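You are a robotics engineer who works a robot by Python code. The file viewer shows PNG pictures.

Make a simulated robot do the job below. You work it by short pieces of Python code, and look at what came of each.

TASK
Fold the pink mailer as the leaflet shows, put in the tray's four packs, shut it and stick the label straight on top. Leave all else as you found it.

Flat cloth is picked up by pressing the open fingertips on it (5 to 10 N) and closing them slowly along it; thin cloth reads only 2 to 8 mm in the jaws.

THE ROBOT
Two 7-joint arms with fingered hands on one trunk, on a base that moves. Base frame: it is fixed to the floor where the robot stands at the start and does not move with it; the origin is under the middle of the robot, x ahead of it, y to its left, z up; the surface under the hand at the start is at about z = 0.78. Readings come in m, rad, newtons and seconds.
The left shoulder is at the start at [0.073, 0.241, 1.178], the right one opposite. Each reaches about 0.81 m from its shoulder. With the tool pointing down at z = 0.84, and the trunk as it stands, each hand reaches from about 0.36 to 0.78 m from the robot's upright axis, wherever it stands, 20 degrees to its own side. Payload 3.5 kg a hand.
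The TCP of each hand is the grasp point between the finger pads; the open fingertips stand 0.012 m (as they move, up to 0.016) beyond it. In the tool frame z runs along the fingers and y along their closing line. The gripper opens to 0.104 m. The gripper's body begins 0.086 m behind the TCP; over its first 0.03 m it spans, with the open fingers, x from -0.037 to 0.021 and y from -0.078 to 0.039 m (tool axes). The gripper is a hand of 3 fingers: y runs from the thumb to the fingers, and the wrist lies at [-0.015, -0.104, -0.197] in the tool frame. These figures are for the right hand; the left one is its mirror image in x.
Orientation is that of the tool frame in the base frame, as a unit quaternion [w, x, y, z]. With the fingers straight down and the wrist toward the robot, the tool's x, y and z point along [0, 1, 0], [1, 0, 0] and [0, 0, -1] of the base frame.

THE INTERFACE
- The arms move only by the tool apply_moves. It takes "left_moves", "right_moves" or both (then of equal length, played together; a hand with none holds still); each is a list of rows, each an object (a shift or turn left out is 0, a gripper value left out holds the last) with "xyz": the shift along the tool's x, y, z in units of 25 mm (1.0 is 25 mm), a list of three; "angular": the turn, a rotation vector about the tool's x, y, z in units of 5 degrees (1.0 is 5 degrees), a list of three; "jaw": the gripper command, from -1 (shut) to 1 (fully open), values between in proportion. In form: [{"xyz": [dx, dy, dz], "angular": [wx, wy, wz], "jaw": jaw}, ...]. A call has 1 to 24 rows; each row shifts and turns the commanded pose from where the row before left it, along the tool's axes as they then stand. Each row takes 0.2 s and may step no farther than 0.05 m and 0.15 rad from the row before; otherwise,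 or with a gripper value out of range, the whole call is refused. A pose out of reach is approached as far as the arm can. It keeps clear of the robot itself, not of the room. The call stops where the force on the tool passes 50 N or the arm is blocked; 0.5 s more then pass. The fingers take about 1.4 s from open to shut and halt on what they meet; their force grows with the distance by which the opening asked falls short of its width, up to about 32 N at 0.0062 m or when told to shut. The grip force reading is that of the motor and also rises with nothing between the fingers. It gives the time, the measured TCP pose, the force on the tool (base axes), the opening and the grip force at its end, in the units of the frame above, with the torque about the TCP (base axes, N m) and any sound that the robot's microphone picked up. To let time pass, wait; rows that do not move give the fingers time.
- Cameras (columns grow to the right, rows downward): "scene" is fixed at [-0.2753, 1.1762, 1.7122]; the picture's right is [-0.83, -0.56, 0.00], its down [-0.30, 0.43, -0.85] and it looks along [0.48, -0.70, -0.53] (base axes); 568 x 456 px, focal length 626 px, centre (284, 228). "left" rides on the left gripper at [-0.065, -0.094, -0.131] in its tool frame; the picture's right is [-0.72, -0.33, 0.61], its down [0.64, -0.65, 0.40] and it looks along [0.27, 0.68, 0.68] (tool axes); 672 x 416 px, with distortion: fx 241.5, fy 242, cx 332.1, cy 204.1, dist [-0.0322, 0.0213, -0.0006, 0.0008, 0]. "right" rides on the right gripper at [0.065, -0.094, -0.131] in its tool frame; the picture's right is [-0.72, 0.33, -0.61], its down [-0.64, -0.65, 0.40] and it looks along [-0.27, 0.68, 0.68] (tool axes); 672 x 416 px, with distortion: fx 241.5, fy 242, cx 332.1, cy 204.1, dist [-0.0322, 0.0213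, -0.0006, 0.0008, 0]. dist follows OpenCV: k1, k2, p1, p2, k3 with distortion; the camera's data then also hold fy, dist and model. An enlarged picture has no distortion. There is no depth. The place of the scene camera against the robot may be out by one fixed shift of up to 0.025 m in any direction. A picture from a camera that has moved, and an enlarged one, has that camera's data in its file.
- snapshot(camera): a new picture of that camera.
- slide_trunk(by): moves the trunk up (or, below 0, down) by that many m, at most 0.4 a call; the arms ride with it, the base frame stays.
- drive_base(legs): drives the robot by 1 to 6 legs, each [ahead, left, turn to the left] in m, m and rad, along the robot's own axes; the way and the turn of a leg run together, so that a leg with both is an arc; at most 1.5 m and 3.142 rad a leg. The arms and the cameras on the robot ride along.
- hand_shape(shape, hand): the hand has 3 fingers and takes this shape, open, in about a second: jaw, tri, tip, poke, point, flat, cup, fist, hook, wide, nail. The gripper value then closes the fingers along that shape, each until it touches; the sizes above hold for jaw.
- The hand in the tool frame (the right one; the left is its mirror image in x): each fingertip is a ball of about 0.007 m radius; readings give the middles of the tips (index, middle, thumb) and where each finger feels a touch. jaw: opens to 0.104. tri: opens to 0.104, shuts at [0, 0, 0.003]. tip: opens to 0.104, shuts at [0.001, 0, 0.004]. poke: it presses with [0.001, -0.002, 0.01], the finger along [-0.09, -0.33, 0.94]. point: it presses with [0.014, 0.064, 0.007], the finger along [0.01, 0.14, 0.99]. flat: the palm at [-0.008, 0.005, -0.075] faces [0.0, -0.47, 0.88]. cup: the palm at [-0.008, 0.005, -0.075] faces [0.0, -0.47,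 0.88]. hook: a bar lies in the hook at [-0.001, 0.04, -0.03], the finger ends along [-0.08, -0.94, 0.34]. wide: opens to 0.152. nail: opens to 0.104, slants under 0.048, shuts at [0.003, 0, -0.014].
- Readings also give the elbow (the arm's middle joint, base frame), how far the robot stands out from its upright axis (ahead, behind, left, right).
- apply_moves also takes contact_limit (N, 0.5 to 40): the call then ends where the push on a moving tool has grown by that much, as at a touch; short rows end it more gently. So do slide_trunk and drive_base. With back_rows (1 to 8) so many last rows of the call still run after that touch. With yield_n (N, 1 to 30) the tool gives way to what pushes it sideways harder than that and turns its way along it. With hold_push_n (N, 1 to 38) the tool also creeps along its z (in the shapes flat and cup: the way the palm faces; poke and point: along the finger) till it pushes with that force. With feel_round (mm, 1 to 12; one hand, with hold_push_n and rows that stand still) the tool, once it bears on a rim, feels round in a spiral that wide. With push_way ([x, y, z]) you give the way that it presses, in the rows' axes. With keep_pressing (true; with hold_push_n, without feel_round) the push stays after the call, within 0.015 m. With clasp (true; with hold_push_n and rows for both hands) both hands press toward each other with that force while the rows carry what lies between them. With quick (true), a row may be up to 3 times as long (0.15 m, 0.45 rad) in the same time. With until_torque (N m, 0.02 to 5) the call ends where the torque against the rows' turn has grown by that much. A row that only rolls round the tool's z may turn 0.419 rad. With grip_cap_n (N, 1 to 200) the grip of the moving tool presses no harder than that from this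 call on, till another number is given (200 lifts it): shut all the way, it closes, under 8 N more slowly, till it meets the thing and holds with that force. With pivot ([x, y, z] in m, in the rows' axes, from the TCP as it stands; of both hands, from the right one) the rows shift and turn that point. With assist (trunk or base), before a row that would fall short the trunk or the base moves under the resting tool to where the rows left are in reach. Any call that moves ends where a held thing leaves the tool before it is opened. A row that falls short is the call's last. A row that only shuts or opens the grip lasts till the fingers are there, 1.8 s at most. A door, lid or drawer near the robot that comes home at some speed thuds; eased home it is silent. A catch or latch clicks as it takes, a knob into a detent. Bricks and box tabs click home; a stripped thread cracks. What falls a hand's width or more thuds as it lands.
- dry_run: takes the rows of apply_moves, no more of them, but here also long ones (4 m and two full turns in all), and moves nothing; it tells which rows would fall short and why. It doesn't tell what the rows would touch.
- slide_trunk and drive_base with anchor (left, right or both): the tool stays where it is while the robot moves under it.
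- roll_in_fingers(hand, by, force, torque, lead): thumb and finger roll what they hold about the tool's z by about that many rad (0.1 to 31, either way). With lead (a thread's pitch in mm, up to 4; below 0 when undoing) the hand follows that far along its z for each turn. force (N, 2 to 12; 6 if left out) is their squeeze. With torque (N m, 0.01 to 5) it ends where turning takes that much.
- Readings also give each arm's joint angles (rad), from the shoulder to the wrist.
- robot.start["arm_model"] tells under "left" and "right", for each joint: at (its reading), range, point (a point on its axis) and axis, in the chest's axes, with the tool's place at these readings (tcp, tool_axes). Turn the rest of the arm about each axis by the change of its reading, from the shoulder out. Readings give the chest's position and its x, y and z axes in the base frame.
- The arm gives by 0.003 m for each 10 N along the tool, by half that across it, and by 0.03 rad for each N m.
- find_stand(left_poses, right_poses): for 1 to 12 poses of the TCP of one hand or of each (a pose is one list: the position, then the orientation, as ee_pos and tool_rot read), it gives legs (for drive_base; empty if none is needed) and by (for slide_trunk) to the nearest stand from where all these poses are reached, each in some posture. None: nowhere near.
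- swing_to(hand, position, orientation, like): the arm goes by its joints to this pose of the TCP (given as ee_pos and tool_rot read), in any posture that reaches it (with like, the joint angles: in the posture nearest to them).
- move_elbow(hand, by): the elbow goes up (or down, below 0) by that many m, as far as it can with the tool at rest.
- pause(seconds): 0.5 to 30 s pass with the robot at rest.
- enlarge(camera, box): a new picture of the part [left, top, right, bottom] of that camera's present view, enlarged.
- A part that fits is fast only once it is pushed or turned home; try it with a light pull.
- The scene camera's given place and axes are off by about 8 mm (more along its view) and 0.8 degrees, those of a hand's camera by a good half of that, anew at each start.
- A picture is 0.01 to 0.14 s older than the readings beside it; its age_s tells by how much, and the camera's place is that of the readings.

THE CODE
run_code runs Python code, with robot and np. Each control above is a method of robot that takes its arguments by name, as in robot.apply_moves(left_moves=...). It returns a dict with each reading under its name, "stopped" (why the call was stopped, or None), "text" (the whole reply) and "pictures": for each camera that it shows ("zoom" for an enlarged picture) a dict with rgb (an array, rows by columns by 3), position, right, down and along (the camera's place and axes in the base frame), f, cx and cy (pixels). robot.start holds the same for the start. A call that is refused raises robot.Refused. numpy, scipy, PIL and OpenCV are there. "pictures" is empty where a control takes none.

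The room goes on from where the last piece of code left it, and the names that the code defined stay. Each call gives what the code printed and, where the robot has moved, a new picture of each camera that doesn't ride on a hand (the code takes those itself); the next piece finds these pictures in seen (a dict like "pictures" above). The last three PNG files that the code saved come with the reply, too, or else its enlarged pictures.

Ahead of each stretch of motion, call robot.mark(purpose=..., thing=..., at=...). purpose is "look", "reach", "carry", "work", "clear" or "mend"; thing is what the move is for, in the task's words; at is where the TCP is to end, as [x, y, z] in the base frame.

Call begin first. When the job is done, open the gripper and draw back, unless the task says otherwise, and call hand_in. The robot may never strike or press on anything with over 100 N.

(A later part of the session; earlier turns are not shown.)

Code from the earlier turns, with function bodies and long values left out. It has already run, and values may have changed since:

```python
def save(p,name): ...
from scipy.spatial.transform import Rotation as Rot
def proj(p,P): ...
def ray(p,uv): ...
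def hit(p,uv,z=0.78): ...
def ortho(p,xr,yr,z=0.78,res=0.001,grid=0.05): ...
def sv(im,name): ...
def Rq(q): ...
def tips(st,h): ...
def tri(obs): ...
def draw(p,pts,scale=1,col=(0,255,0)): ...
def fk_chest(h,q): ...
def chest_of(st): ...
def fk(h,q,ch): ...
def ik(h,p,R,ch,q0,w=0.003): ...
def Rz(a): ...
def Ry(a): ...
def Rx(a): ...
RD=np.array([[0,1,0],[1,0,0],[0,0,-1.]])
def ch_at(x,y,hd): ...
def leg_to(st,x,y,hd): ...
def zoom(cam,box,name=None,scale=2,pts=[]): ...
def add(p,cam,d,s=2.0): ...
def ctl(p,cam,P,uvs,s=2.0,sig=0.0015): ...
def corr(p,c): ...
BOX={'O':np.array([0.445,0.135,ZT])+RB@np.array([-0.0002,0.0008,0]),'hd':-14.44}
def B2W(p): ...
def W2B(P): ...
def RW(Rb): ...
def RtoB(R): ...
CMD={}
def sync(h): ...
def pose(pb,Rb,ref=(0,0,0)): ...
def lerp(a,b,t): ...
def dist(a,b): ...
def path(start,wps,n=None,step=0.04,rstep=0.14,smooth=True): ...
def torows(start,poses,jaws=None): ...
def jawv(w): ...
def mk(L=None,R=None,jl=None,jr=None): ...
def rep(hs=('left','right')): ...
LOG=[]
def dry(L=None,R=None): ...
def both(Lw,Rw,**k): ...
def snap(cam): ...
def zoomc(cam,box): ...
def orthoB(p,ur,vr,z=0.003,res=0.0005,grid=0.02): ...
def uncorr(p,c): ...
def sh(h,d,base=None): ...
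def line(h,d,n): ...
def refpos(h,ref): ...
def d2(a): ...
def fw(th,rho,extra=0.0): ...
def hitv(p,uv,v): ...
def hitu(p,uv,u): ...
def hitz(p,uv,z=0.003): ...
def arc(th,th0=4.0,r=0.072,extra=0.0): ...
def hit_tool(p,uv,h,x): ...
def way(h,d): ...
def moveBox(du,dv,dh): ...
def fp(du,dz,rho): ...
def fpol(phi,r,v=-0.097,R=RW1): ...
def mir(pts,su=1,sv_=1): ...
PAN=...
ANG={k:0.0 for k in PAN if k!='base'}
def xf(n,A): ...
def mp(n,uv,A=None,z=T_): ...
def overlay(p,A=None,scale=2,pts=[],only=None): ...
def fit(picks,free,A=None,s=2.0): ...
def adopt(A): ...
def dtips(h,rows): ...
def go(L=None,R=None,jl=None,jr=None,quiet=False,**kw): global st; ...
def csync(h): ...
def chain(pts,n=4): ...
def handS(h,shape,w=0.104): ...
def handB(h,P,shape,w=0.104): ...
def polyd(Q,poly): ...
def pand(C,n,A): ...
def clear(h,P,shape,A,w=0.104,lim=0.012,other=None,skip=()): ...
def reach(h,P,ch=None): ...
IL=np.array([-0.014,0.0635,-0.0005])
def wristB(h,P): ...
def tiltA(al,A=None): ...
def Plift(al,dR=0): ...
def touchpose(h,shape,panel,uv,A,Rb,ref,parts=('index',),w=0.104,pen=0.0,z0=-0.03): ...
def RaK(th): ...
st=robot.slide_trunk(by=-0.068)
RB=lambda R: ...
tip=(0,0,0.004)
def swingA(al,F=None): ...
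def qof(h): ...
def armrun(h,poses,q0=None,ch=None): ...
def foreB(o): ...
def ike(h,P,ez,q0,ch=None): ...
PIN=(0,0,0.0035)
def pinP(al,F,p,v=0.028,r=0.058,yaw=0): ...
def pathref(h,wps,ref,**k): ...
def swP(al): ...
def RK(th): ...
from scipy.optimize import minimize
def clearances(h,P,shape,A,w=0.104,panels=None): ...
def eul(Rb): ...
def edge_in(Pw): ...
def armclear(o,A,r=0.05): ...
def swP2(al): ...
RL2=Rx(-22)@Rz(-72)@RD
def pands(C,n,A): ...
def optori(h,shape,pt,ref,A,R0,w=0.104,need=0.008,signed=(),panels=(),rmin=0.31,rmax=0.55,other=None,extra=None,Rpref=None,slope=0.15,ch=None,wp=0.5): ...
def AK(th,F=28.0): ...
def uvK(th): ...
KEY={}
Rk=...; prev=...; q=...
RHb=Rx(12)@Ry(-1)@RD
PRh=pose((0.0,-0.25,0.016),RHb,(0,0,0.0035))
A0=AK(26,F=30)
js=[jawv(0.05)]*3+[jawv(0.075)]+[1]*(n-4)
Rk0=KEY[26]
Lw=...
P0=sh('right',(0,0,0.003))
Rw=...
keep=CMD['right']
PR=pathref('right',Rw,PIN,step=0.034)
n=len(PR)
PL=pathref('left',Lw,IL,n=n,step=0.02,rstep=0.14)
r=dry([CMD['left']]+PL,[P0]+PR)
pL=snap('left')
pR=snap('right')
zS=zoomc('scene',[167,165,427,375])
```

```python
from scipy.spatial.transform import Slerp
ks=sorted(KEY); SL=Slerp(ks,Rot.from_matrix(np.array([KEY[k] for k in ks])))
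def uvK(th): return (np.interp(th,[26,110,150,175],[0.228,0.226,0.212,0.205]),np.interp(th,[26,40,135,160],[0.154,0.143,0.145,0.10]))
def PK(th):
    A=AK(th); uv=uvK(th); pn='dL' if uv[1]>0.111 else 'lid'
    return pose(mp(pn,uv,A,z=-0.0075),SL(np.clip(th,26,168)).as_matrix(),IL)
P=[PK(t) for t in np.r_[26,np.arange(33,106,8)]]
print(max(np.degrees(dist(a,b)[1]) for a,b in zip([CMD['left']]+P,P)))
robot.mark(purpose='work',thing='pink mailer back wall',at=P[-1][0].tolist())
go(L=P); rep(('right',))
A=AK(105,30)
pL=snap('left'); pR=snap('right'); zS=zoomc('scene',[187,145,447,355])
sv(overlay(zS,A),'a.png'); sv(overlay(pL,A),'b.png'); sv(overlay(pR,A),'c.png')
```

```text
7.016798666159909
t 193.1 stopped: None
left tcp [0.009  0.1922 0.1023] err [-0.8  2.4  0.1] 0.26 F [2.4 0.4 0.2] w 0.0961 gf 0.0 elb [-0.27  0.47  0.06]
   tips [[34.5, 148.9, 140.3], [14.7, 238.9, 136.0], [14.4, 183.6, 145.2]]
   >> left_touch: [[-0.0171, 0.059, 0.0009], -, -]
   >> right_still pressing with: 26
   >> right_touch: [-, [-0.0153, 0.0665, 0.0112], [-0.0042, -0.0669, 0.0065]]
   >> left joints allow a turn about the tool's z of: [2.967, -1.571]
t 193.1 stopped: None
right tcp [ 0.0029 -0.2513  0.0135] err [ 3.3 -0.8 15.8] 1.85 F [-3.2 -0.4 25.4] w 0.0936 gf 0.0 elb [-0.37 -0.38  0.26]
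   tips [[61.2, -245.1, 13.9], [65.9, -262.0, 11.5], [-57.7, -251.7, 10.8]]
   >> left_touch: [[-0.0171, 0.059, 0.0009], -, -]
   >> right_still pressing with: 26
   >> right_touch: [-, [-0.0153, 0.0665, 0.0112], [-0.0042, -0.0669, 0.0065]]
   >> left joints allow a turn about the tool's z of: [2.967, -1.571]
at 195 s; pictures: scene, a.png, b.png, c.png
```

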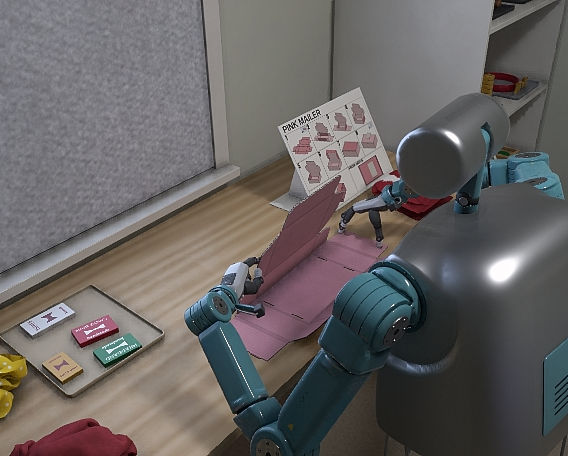

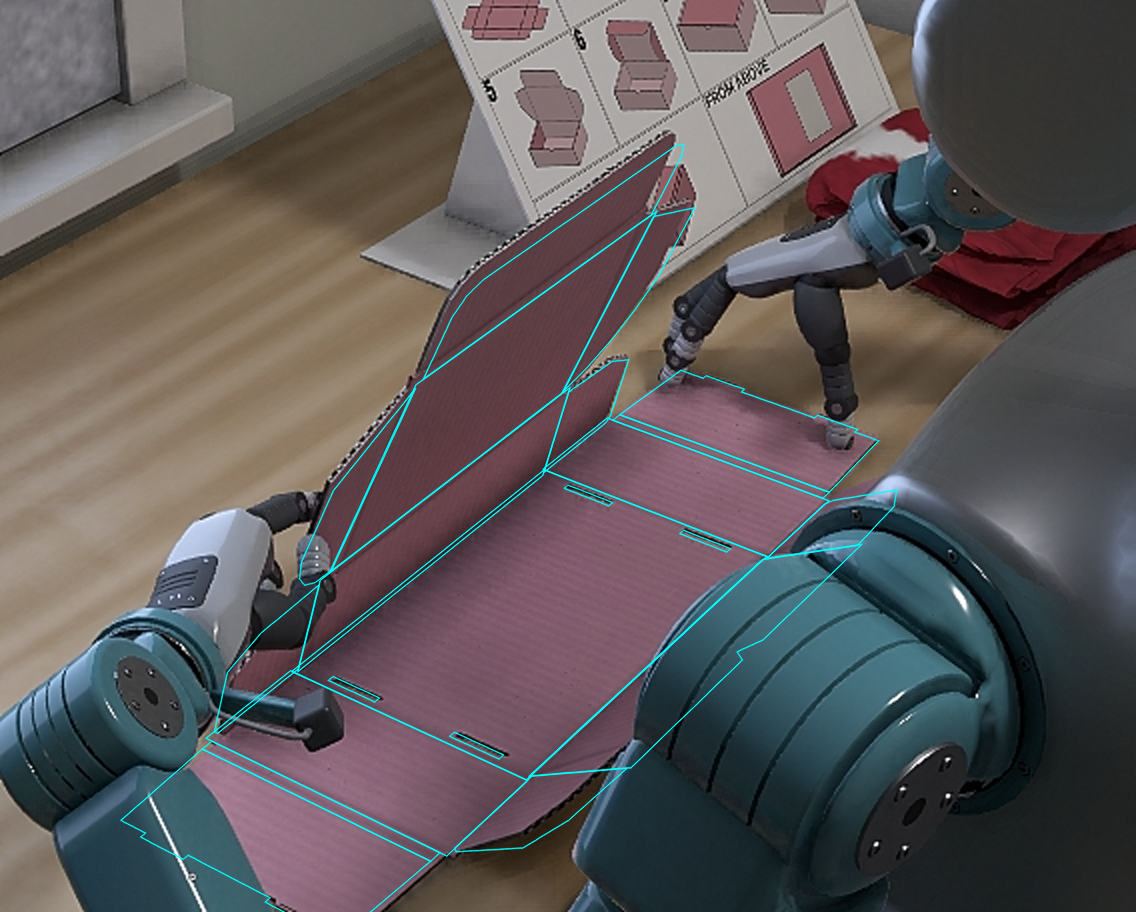

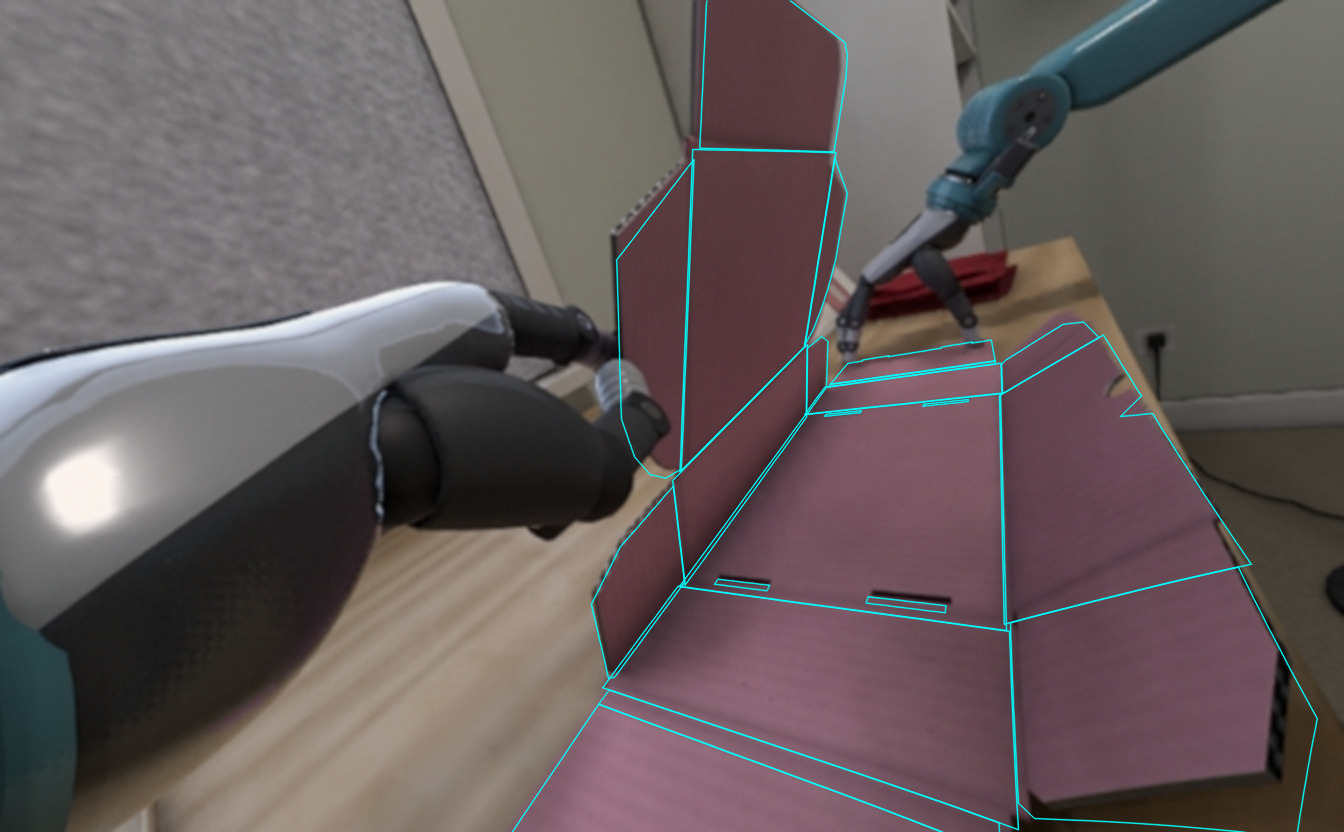

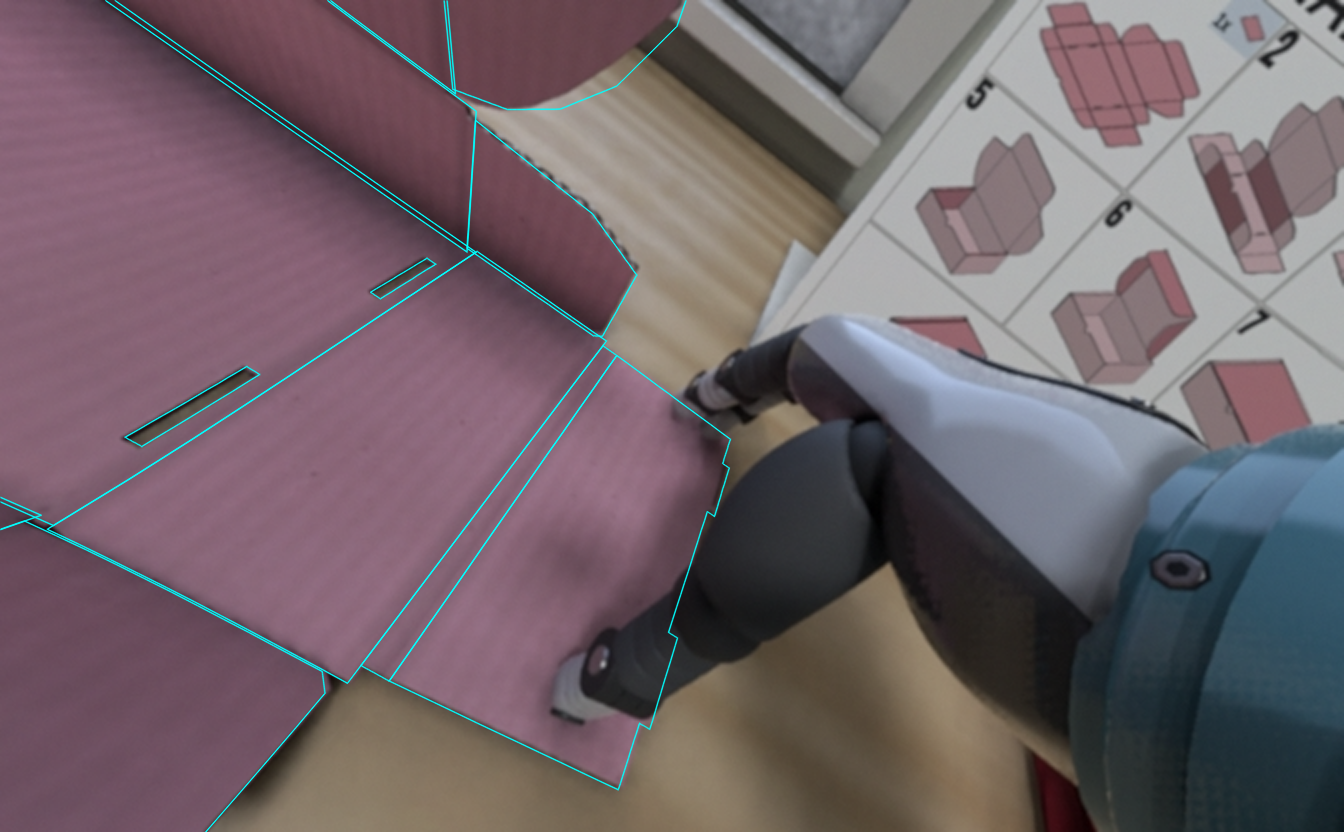

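```python
def AK(th,F=38.0):
    t=np.clip((th-26)/53,0,1); A=dict(ANG); A.update(K=th,F=F,lid=-1.7+8*t*np.interp(th,[155,170],[1,0.2]),dL=6*t); return A
ths=[114,123,132,141,150,158,165,170,173]
P=[PK(t) for t in ths]
print(np.round(W2B(P[-1][0]+P[-1][1]@IL),3))
go(L=P); rep(('right',))
pL=snap('left'); pR=snap('right')
back=[PK(t) for t in (166,157,147,136,125,114,103)]
go(L=back,quiet=True); rep()
A=AK(173,20); sv(overlay(pL,A),'b.png'); sv(overlay(pR,A),'c.png')
pL2=snap('left'); sv(overlay(pL2,AK(100,30)),'a.png')
```

```text
[-0.045  0.1    0.026]
t 199.6 stopped: None
left tcp [-0.0555  0.1664  0.023 ] err [-0.7  3.4  9.7] 3.52 F [-5.5 15.4 18. ] w 0.0 gf 0.1 elb [-0.26  0.48  0.08]
   tips [[-44.5, 95.0, 47.7], [-44.6, 190.9, 74.3], [-60.2, 139.5, 58.3]]
   >> left_touch: [[-0.0151, 0.0719, -0.0028], -, [-0.0199, 0.0347, -0.0268]]
   >> right_still pressing with: 26
   >> right_touch: [-, [-0.015, 0.0587, 0.0113], [-0.0012, -0.0623, 0.008]]
   >> left joints allow a turn about the tool's z of: [3.316, -1.571]
t 199.6 stopped: None
right tcp [ 0.002  -0.2568  0.0143] err [ 2.4 -6.2 16.6] 2.36 F [ 0.6 -9.4 24.8] w 0.0925 gf 0.0 elb [-0.37 -0.38  0.27]
   tips [[60.4, -251.4, 15.0], [59.5, -266.8, 10.8], [-54.9, -252.4, 9.8]]
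   >> left_touch: [[-0.0151, 0.0719, -0.0028], -, [-0.0199, 0.0347, -0.0268]]
   >> right_still pressing with: 26
   >> right_touch: [-, [-0.015, 0.0587, 0.0113], [-0.0012, -0.0623, 0.008]]
   >> left joints allow a turn about the tool's z of: [3.316, -1.571]
t 204.0 stopped: None
left tcp [0.0181 0.1892 0.1032] err [ 1.2  0.3 -0.9] 0.14 F [-0.4  0.2  0.1] w 0.0959 gf 0.0 elb [-0.27  0.47  0.07]
   tips [[45.3, 145.3, 142.5], [24.2, 236.4, 136.2], [23.4, 181.6, 146.3]]
right tcp [ 0.0059 -0.2442  0.0144] err [ 6.4  6.4 16.7] 1.58 F [ 2.1 10.6 26. ] w 0.0921 gf 0.0 elb [-0.37 -0.38  0.26]
   tips [[64.3, -238.0, 14.6], [66.2, -254.5, 12.0], [-51.7, -243.9, 11.5]]
   >> right_still pressing with: 26
   >> right_touch: [-, [-0.0161, 0.0626, 0.011], [-0.0058, -0.0651, 0.0071]]
   >> left joints allow a turn about the tool's z of: [2.967, -1.571]
at 207 s; pictures: scene, b.png, c.png, a.png
```

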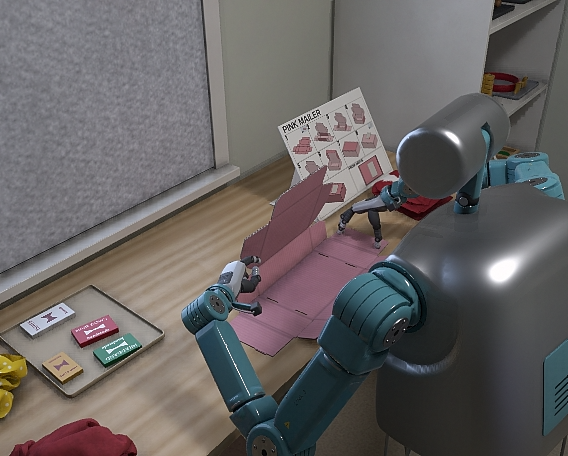

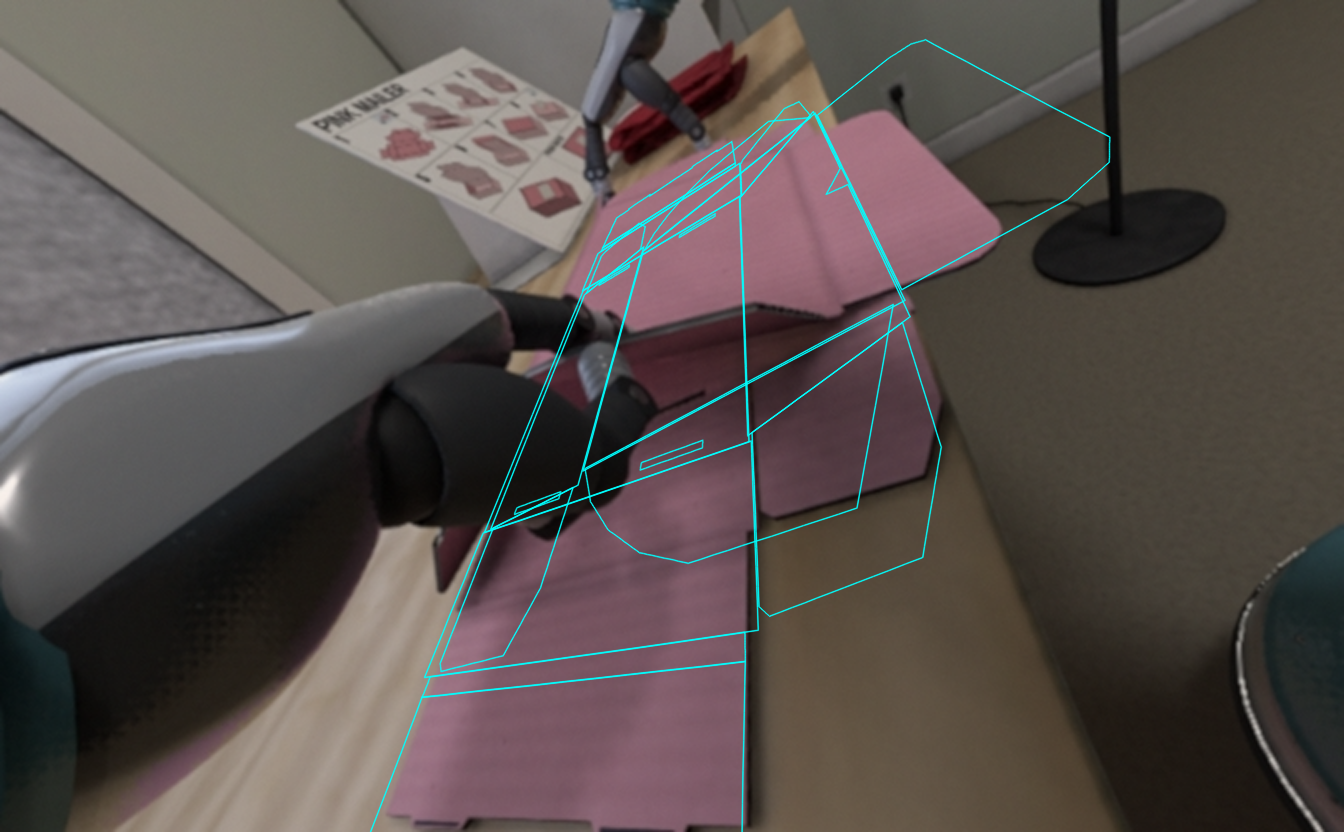

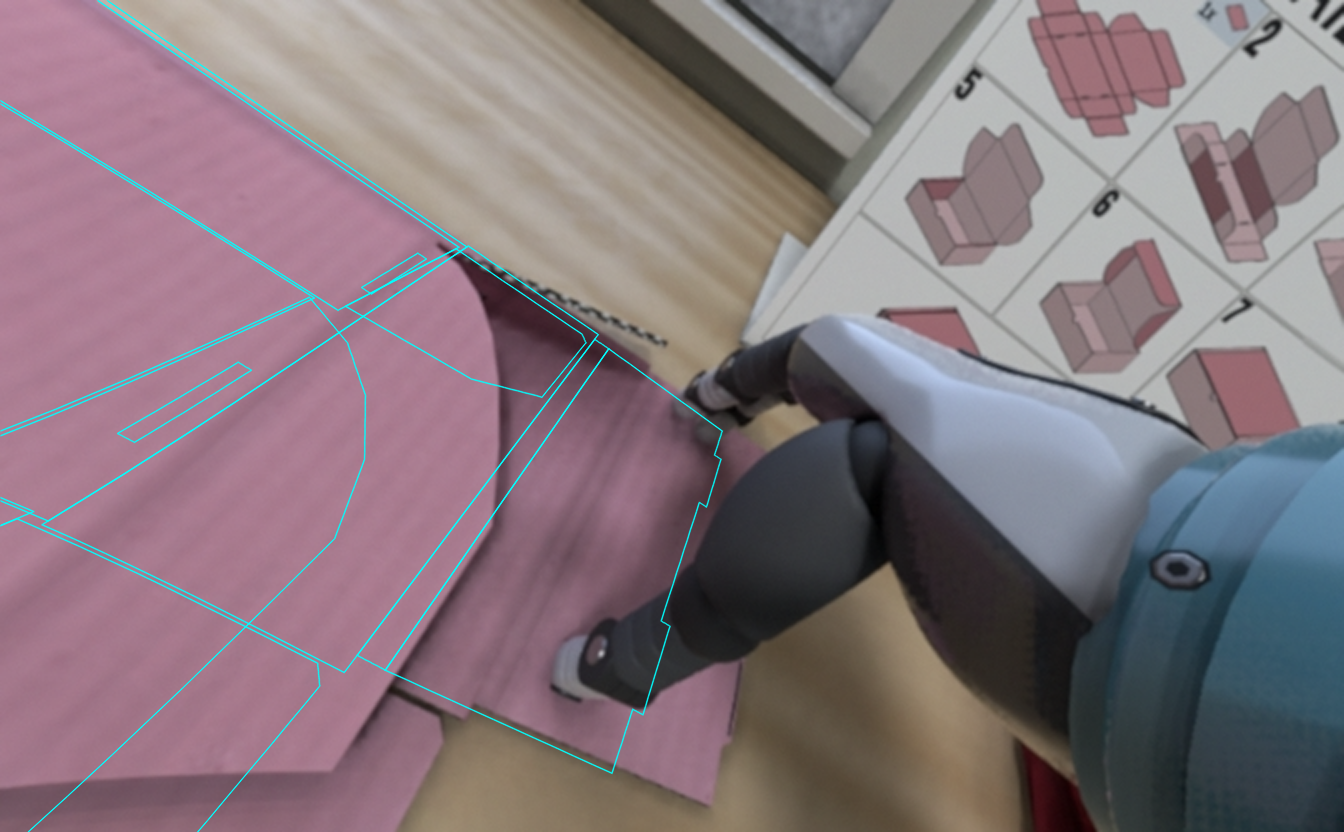

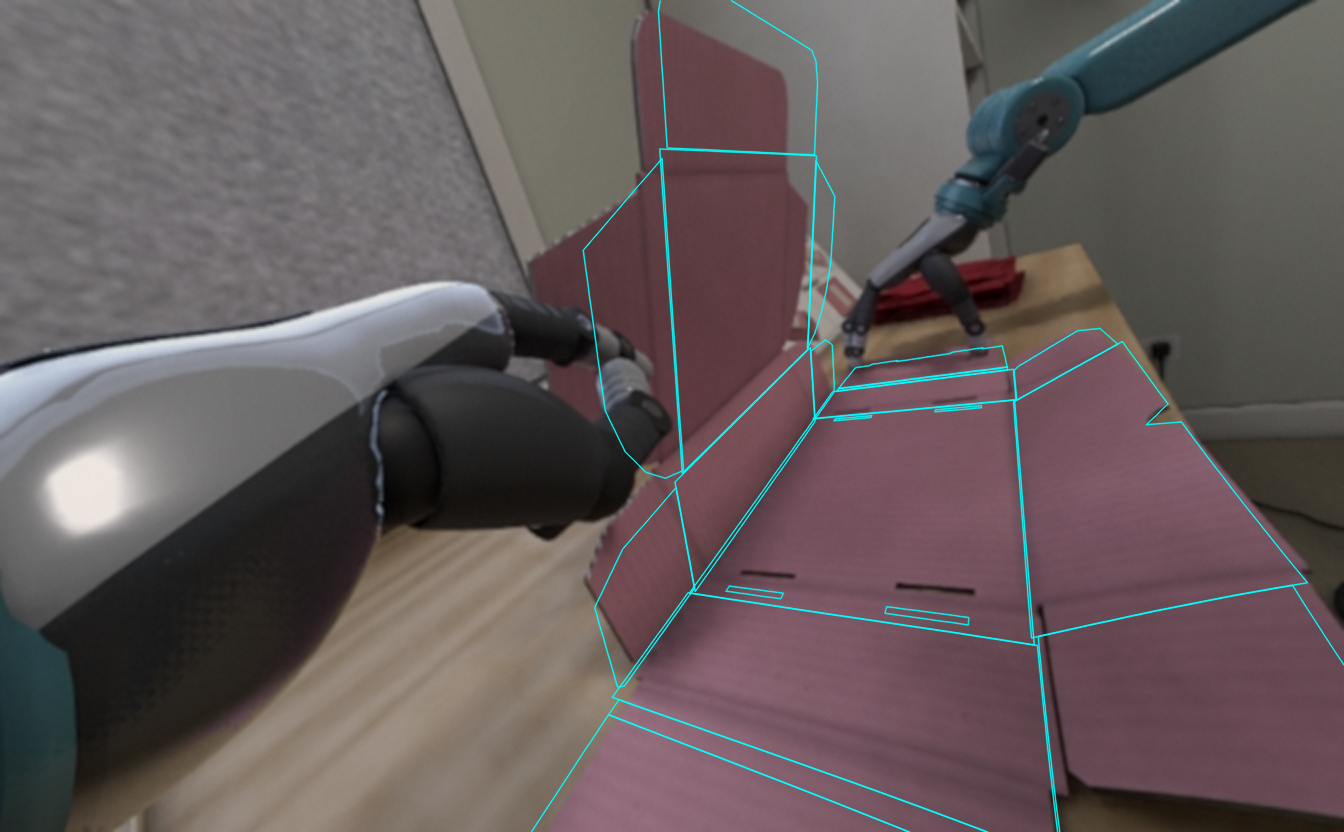

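```python
pL=snap('left'); pR=snap('right'); zS=zoomc('scene',[207,155,427,365])
sv(draw(zS,[],2),'a.png'); sv(draw(pL,[],2),'b.png'); sv(draw(pR,[],2),'c.png')
```

```text
at 210 s; pictures: a.png, b.png, c.png
```

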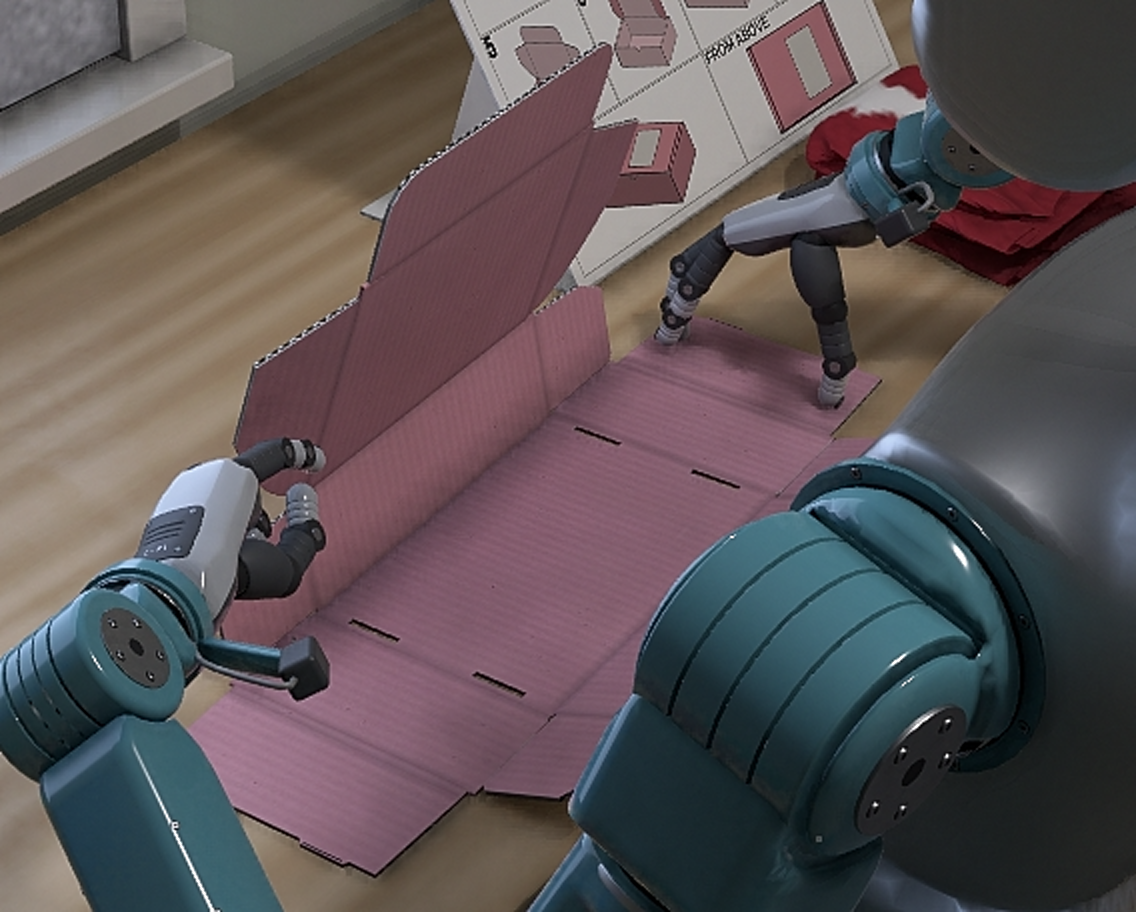

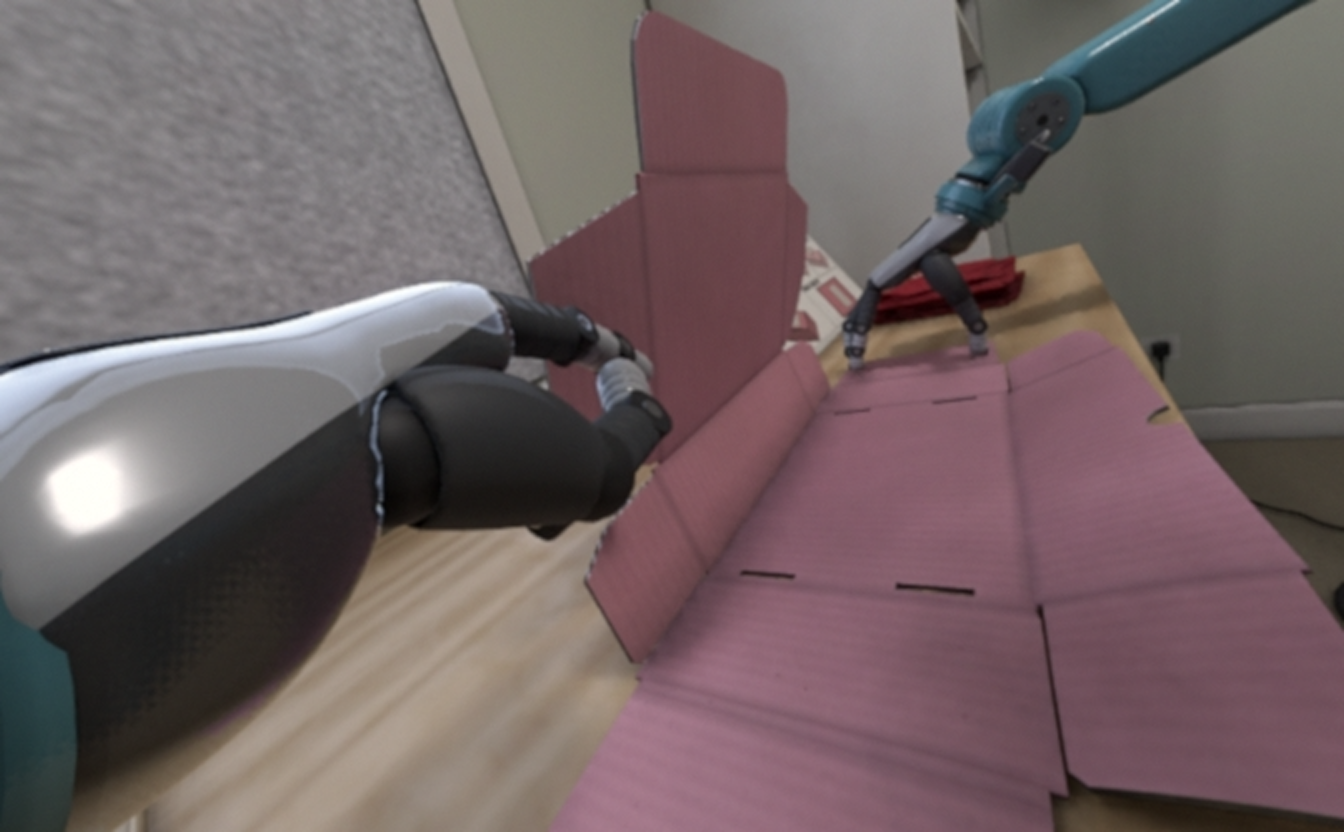

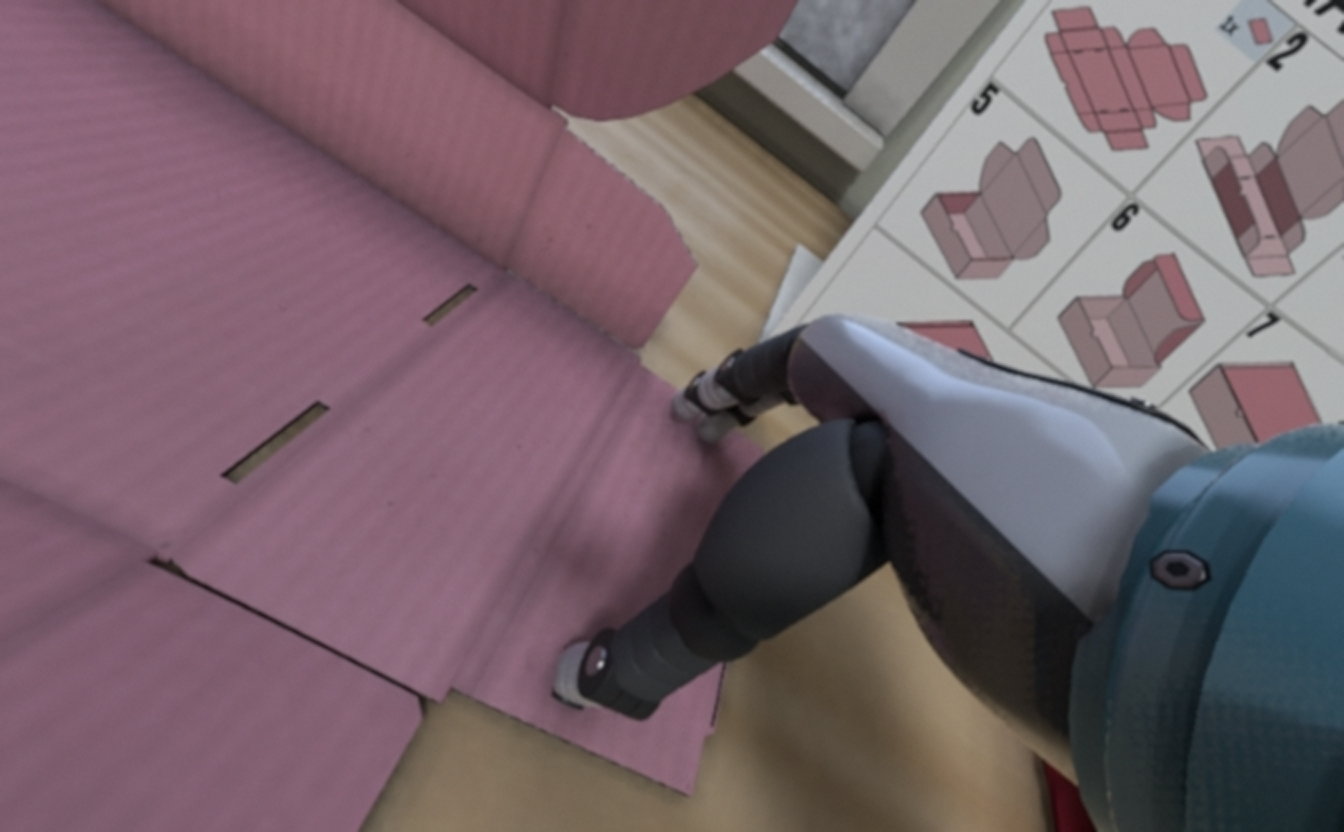

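```python
picks=[(zS,'iL',(-0.073,0.2737),(376,874)),(zS,'iR',(-0.073,-0.2737),(882,381)),(zS,'dL',(0.277,0.176),(254,366)),(zS,'dL',(0.219,0.176),(235,444)),(zS,'dR',(0.277,-0.176),(637,121)),(zS,'lid',(0.3085,0.113),(362,287)),(zS,'eKR',(0.1337,-0.1945),(602,289)),(zS,'lid',(0.154,-0.113),(535,314)),
 (zS,'base',(0.058,0.1168),(351,622)),(zS,'base',(-0.058,0.1168),(524,694)),(zS,'base',(0.058,-0.1168),(576,429)),(zS,'base',(-0.058,-0.1168),(739,487)),(zS,'tuck',(0.367,-0.101),(608,44)),(zS,'tuck',(0.367,0.101),(400,188)),
 (pL,'dL',(0.277,0.176),(530,263)),(pL,'lid',(0.3085,0.113),(638,175)),(pL,'eKL',(0.1337,0.1945),(587,578)),(pL,'F',(-0.1522,0.121),(1310,570)),(pL,'F',(-0.1522,0.011),(1184,422)),(pL,'base',(0.058,0.1168),(741,572)),(pL,'base',(-0.058,0.1168),(974,592)),(pL,'dR',(0.277,-0.176),(807,205)),
 (pR,'iR',(-0.073,-0.2737),(692,795)),(pR,'eKR',(0.1337,-0.1945),(697,264)),(pR,'lid',(0.154,-0.113),(553,107)),(pR,'base',(0.058,-0.1168),(472,287)),(pR,'base',(-0.058,-0.1168),(227,479))]
A1=fit(picks,['du','dv','dh','F','K','lid','dL','dR','tuck'],dict(ANG,K=60,lid=35,dL=-20,F=20,dv=-15))
sv(overlay(zS,A1),'a.png'); sv(overlay(pL,A1),'b.png')
adopt(A1); print(BOX); rep()
```

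```text
{'du': np.float64(1.0), 'dv': np.float64(-17.1), 'dh': np.float64(1.3), 'F': np.float64(21.0), 'K': np.float64(80.9), 'lid': np.float64(25.5), 'dL': np.float64(-14.6), 'dR': np.float64(-0.5), 'tuck': np.float64(-1.6)} res mm [-0.9  0.5  0.3 -0.3 -0.6  0.6 -1.   1.9 -0.  -0.1 -0.2 -0.   1.5  1.1 -3.3  2.7 -0.3 -0.  -0.2  1.5 -0.5  0.5  0.1  2.   0.3  0.4 -1.6  0.6 -0.2 -0.9  0.4
 -2.2  2.7  1.   0.3 -0.4 -1.1  1.   0.3 -0.5  0.3  0.1  0.1  1.6  0.   0.1  0.1  3.7  0.3  1.6  2.   0.   2.3  0.6]
{'O': array([0.375 , 0.0941, 0.78  ]), 'hd': np.float64(-1.2078630066114984)}
t 204.0 stopped: None
left tcp [0.0219 0.2058 0.1032] err [ 1.2  0.3 -0.9] 0.14 F [-0.4  0.2  0.1] w 0.0959 gf 0.0 elb [-0.26  0.5   0.07]
   tips [[48.0, 161.3, 142.5], [29.0, 252.8, 136.2], [27.0, 198.1, 146.3]]
right tcp [-0.0004 -0.2272  0.0144] err [ 6.5  6.2 16.7] 1.58 F [ 2.4 10.6 26. ] w 0.0921 gf 0.0 elb [-0.38 -0.36  0.26]
   tips [[58.1, -222.4, 14.6], [59.6, -238.9, 12.0], [-58.0, -225.5, 11.5]]
   >> right_still pressing with: 26
   >> right_touch: [-, [-0.0161, 0.0626, 0.011], [-0.0058, -0.0651, 0.0071]]
   >> left joints allow a turn about the tool's z of: [2.967, -1.571]
at 210 s; pictures: a.png, b.png
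```

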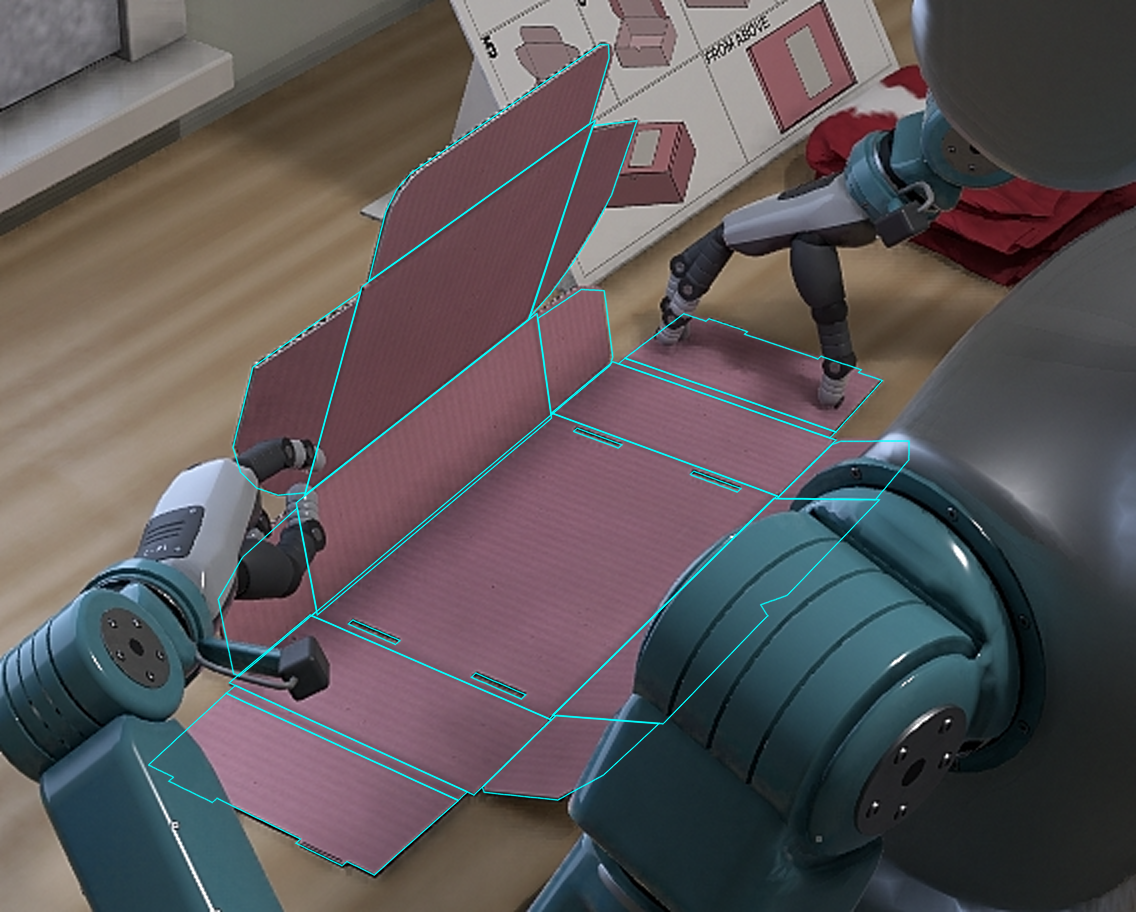

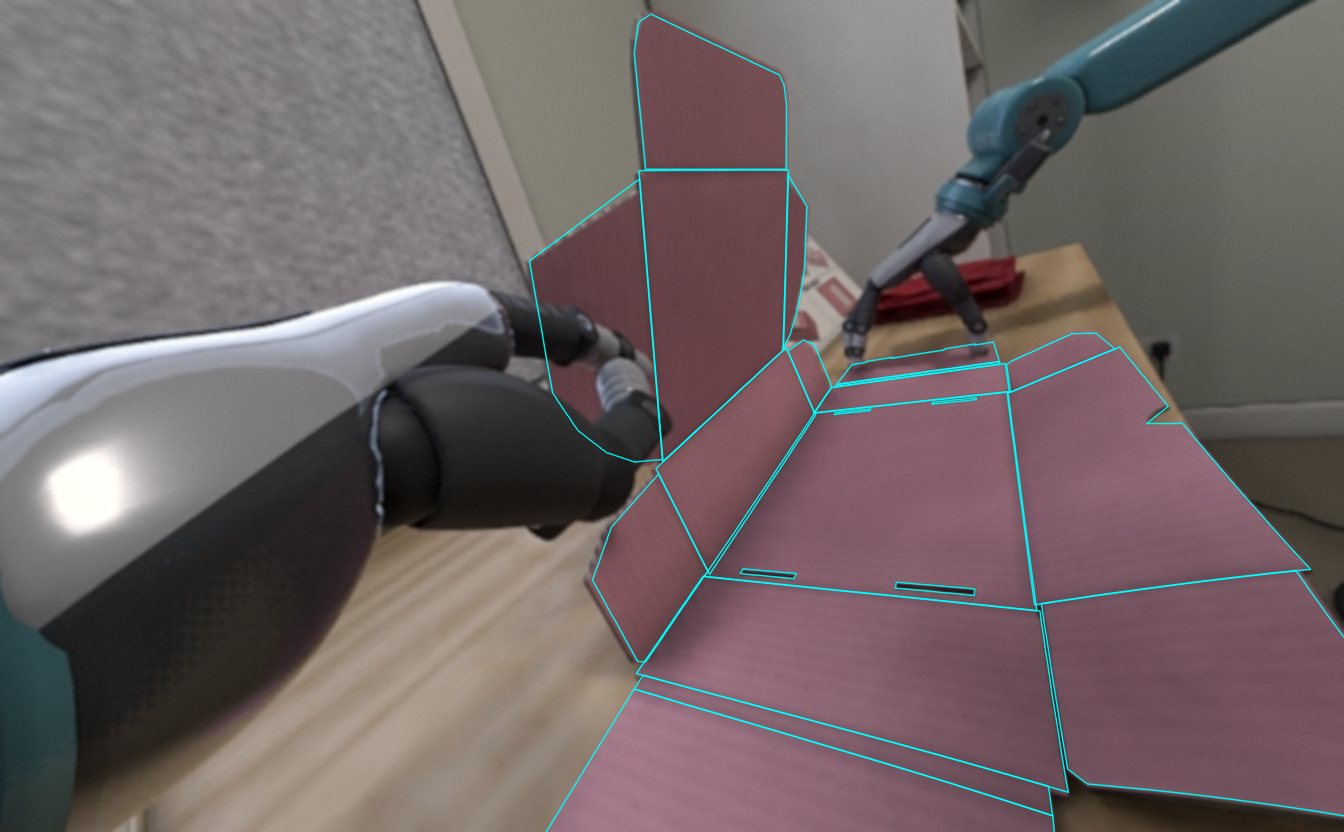

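```python
def campose(cam,s):
    """picture stub of a hand camera at an earlier reading s"""
    now=snap(cam); R1=Rq(st[cam+'_tool_rot']); p1=np.array(st[cam+'_ee_pos']); R0=Rq(s[cam+'_tool_rot']); p0=np.array(s[cam+'_ee_pos'])
    q=dict(now); M=R0@R1.T
    q['position']=p0+M@(np.array(now['position'])-p1)
    for k in('right','down','along'): q[k]=M@np.array(now[k])
    return q
sb=LOG[-2]; print(sb['time'])
qR=campose('right',sb); qL=campose('left',sb)
picks=[(qR,'iR',(-0.073,-0.2737),(710,804)),(qR,'eKR',(0.1337,-0.1945),(665,342)),(qR,'lid',(0.154,-0.113),(440,245)),(qR,'dR',(0.277,-0.176),(332,770)),(qR,'dR',(0.219,-0.176),(493,525)),
 (qL,'lid',(0.3085,0.113),(840,316)),(qL,'dL',(0.277,0.176),(758,305)),(qL,'iL',(0.073,0.2737),(388,815)),(qL,'tuck',(0.367,0.101),(997,240)),(qL,'tuck',(0.367,-0.101),(880,110)),(qL,'eKL',(0.1337,0.1945),(435,540)),(qL,'eFL',(-0.1337,0.1945),(925,475))]
Ab=fit(picks,['du','dv','dh','K','lid','dL','tuck','F','roll'],dict(ANG,K=135,lid=50,dL=-40,F=5))
```

```text
199.6
{'du': np.float64(-0.9), 'dv': np.float64(-16.8), 'dh': np.float64(-1.1), 'K': np.float64(144.2), 'lid': np.float64(51.1), 'dL': np.float64(-41.4), 'tuck': np.float64(-10.8), 'F': np.float64(-10.8), 'roll': np.float64(0.1)} res mm [ -3.9  -0.1  -8.3  14.5   0.1  -0.8  -3.4  -4.4  -1.8  -2.2   3.9  -2.    1.1  -0.1   2.4 -19.6  -2.1   0.2  -1.2   0.1  18.8  -2.6  -3.2   0.1]
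at 212 s; pictures: none, as the robot has not moved
```

```python
Rh=Rz(4)@Ry(-10)@RD
PRb=pose((-0.058,-0.025,0.0098),Rh,tip)
oth=handB('right',PRb,'jaw',0.0)
def lidfor(th):
    for l in np.arange(25.5,-70,-1.0):
        A=dict(ANG,K=th,lid=l)
        if min((pands(oth[0],n,A)*0+pand(oth[0],n,A)-oth[1]).min() for n in('lid','tuck','dR'))>0.001:
            R_,t_=xf('lid',A); L_=(oth[0]-t_)@R_
            if L_[np.isin(oth[2],['index','middle','palm','palm2'])][:,2].min()>0: return l
    return None
LID={th:lidfor(th) for th in(81,90,100,110,120,130,140,150,158)}; print(LID)
def AK2(th): return dict(ANG,K=th,lid=float(np.interp(th,list(LID),list(LID.values()))))
Rk=Ry(22)@Rz(-92)@RD; KEY2={}; prev=None; q=qof('left')
for th in(81,100,120,140,158):
    A=AK2(th); pt=mp('K',(0.138,0.10),A,z=-0.0072)
    Rk,c=optori('left','point',pt,IL,A,Rk,signed=['dL','lid','K','eKL'],panels=['F','eFL'],need=0.012,slope=0.3,rmin=0.34,rmax=0.555,other=oth)
    P=pose(pt,Rk,IL); KEY2[th]=Rk
    o=armrun('left',path(prev or CMD['left'],[P],n=4),q)[-1]; q=o['q']; prev=P
    print(th,eul(Rk),round(c,2),np.round(pt,3),wristB('left',P),reach('left',P),'m %.2f j%d'%(o['m'],o['j']),[x for x in clear('left',P,'point',A,lim=0.016,other=oth)],armclear(o,A))
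```

```text
{81: np.float64(25.5), 90: np.float64(25.5), 100: np.float64(25.5), 110: np.float64(25.5), 120: np.float64(22.5), 130: np.float64(8.5), 140: np.float64(-8.5), 150: np.float64(-26.5), 158: np.float64(-40.5)}
81 [ -12.    4. -104.] 0.54 [0.097 0.1   0.058] [0.18  0.291 0.214] 0.559 m 0.43 j5 [(-2, 'index', 'K'), (-2, 'index', 'lid'), (2, 'index', 'dL'), (4, 'thumb', 'dL'), (5, 'thumb', 'eKL'), (11, 'index', 'eKL'), (11, 'thumb', 'K'), (12, 'palm', 'dL')] (0.097, 'dL')
100 [ -12.    4. -104.] 0.0 [0.078 0.1   0.061] [0.161 0.291 0.216] 0.54 m 0.42 j5 [(0, 'index', 'K'), (3, 'index', 'lid'), (6, 'index', 'dL'), (9, 'thumb', 'eKL'), (10, 'thumb', 'dL'), (13, 'index', 'eKL'), (14, 'thumb', 'K')] (0.116, 'dL')
120 [ -12.    4. -104.] 0.0 [0.058 0.1   0.056] [0.141 0.291 0.212] 0.522 m 0.42 j5 [(0, 'index', 'K'), (8, 'index', 'lid'), (11, 'index', 'dL'), (13, 'thumb', 'eKL'), (15, 'index', 'eKL'), (16, 'thumb', 'dL')] (0.11, 'table')
140 [ -12.    4. -104.] 0.0 [0.04  0.1   0.046] [0.123 0.291 0.201] 0.508 m 0.43 j5 [(0, 'index', 'K'), (10, 'index', 'lid'), (13, 'index', 'dL'), (15, 'index', 'eKL')] (0.095, 'table')
158 [ -12.    4. -104.] 0.0 [0.028 0.1   0.031] [0.112 0.291 0.187] 0.501 m 0.45 j5 [(0, 'index', 'K'), (10, 'index', 'lid'), (14, 'index', 'dL'), (14, 'thumb', 'dL'), (15, 'index', 'eKL')] (0.083, 'table')
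at 212 s; pictures: none, as the robot has not moved
```

```python
csync('right')
Rk=KEY2[120]
meas=(np.array(st['right_ee_pos']),Rq(st['right_tool_rot']))
Rw=[pose((-0.012,-0.224,0.04),Rx(10)@Ry(-2)@RD,tip),pose((-0.05,-0.13,0.05),Rx(4)@Rz(2)@Ry(-7)@RD,tip),pose((-0.058,-0.04,0.035),Rh,tip),pose((-0.058,-0.025,0.014),Rh,tip)]
keep=CMD['right']; CMD['right']=meas; PR=[meas]+pathref('right',Rw,tip,n=11,step=0.03); CMD['right']=keep
jr=[1,1,0.6,0.0,-0.6]+[-1]*7
R0=RB(CMD['left'][1]); sl=lambda t: Rot.from_rotvec(t*Rot.from_matrix(Rk@R0.T).as_rotvec()).as_matrix()@R0
Lw=[pose((0.05,0.205,0.142),sl(0.1),IL),pose((0.085,0.222,0.13),sl(0.35),IL),pose((0.122,0.2,0.10),sl(0.7),IL),pose((0.122,0.15,0.075),sl(0.95),IL),pose((0.114,0.10,0.058),Rk,IL)]
PL=pathref('left',Lw,IL,n=12,step=0.025,rstep=0.14)
for i,(a,b) in enumerate(zip(PL,PR)):
    w=0.104*np.clip(1-(i-2)/7,0,1)
    print(np.round(W2B(b[0]),3),clear('right',b,'jaw',ANG,w=w,lim=0.012,skip=('base','iR','bR','oR'))[:2],reach('right',b),'|',np.round(W2B(a[0]+a[1]@IL),3),clear('left',a,'point',ANG,lim=0.014)[:2],reach('left',a))
print(max(np.degrees(dist(a,b)[1]) for a,b in zip([CMD['left']]+PL,PL)))
r=dry(PL,PR)
```

```text
[-0.    -0.227  0.014] [(2, 'thumb', 'table'), (4, 'middle', 'table')] 0.435 | [0.048 0.183 0.143] [] 0.378
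[-0.009 -0.225  0.036] [] 0.42 | [0.05  0.204 0.142] [] 0.389
[-0.017 -0.212  0.045] [] 0.401 | [0.066 0.213 0.136] [] 0.423
[-0.026 -0.191  0.048] [] 0.379 | [0.084 0.221 0.13 ] [] 0.458
[-0.035 -0.17   0.05 ] [] 0.358 | [0.097 0.215 0.12 ] [] 0.487
[-0.043 -0.148  0.052] [] 0.338 | [0.11  0.207 0.11 ] [] 0.514
[-0.051 -0.127  0.053] [] 0.321 | [0.122 0.199 0.099] [] 0.54
[-0.053 -0.105  0.05 ] [] 0.313 | [0.122 0.18  0.09 ] [] 0.551
[-0.055 -0.082  0.046] [] 0.307 | [0.122 0.16  0.08 ] [] 0.563
[-0.057 -0.06   0.042] [] 0.303 | [0.12  0.14  0.072] [] 0.57
[-0.059 -0.038  0.037] [] 0.302 | [0.117 0.12  0.065] [] 0.572
[-0.059 -0.025  0.018] [(6, 'thumb', 'table'), (8, 'index', 'table')] 0.31 | [0.114 0.1   0.058] [] 0.575
6.936239223494983
every row is in reach
left fingertips at the last pose, as now bent (base frame): [[0.492, 0.192, 0.837], [0.538, 0.263, 0.877], [0.498, 0.229, 0.856]]
right fingertips at the last pose, as now bent (base frame): [[0.373, 0.078, 0.805], [0.375, 0.061, 0.804], [0.259, 0.069, 0.787]]
at 216 s; pictures: scene
```

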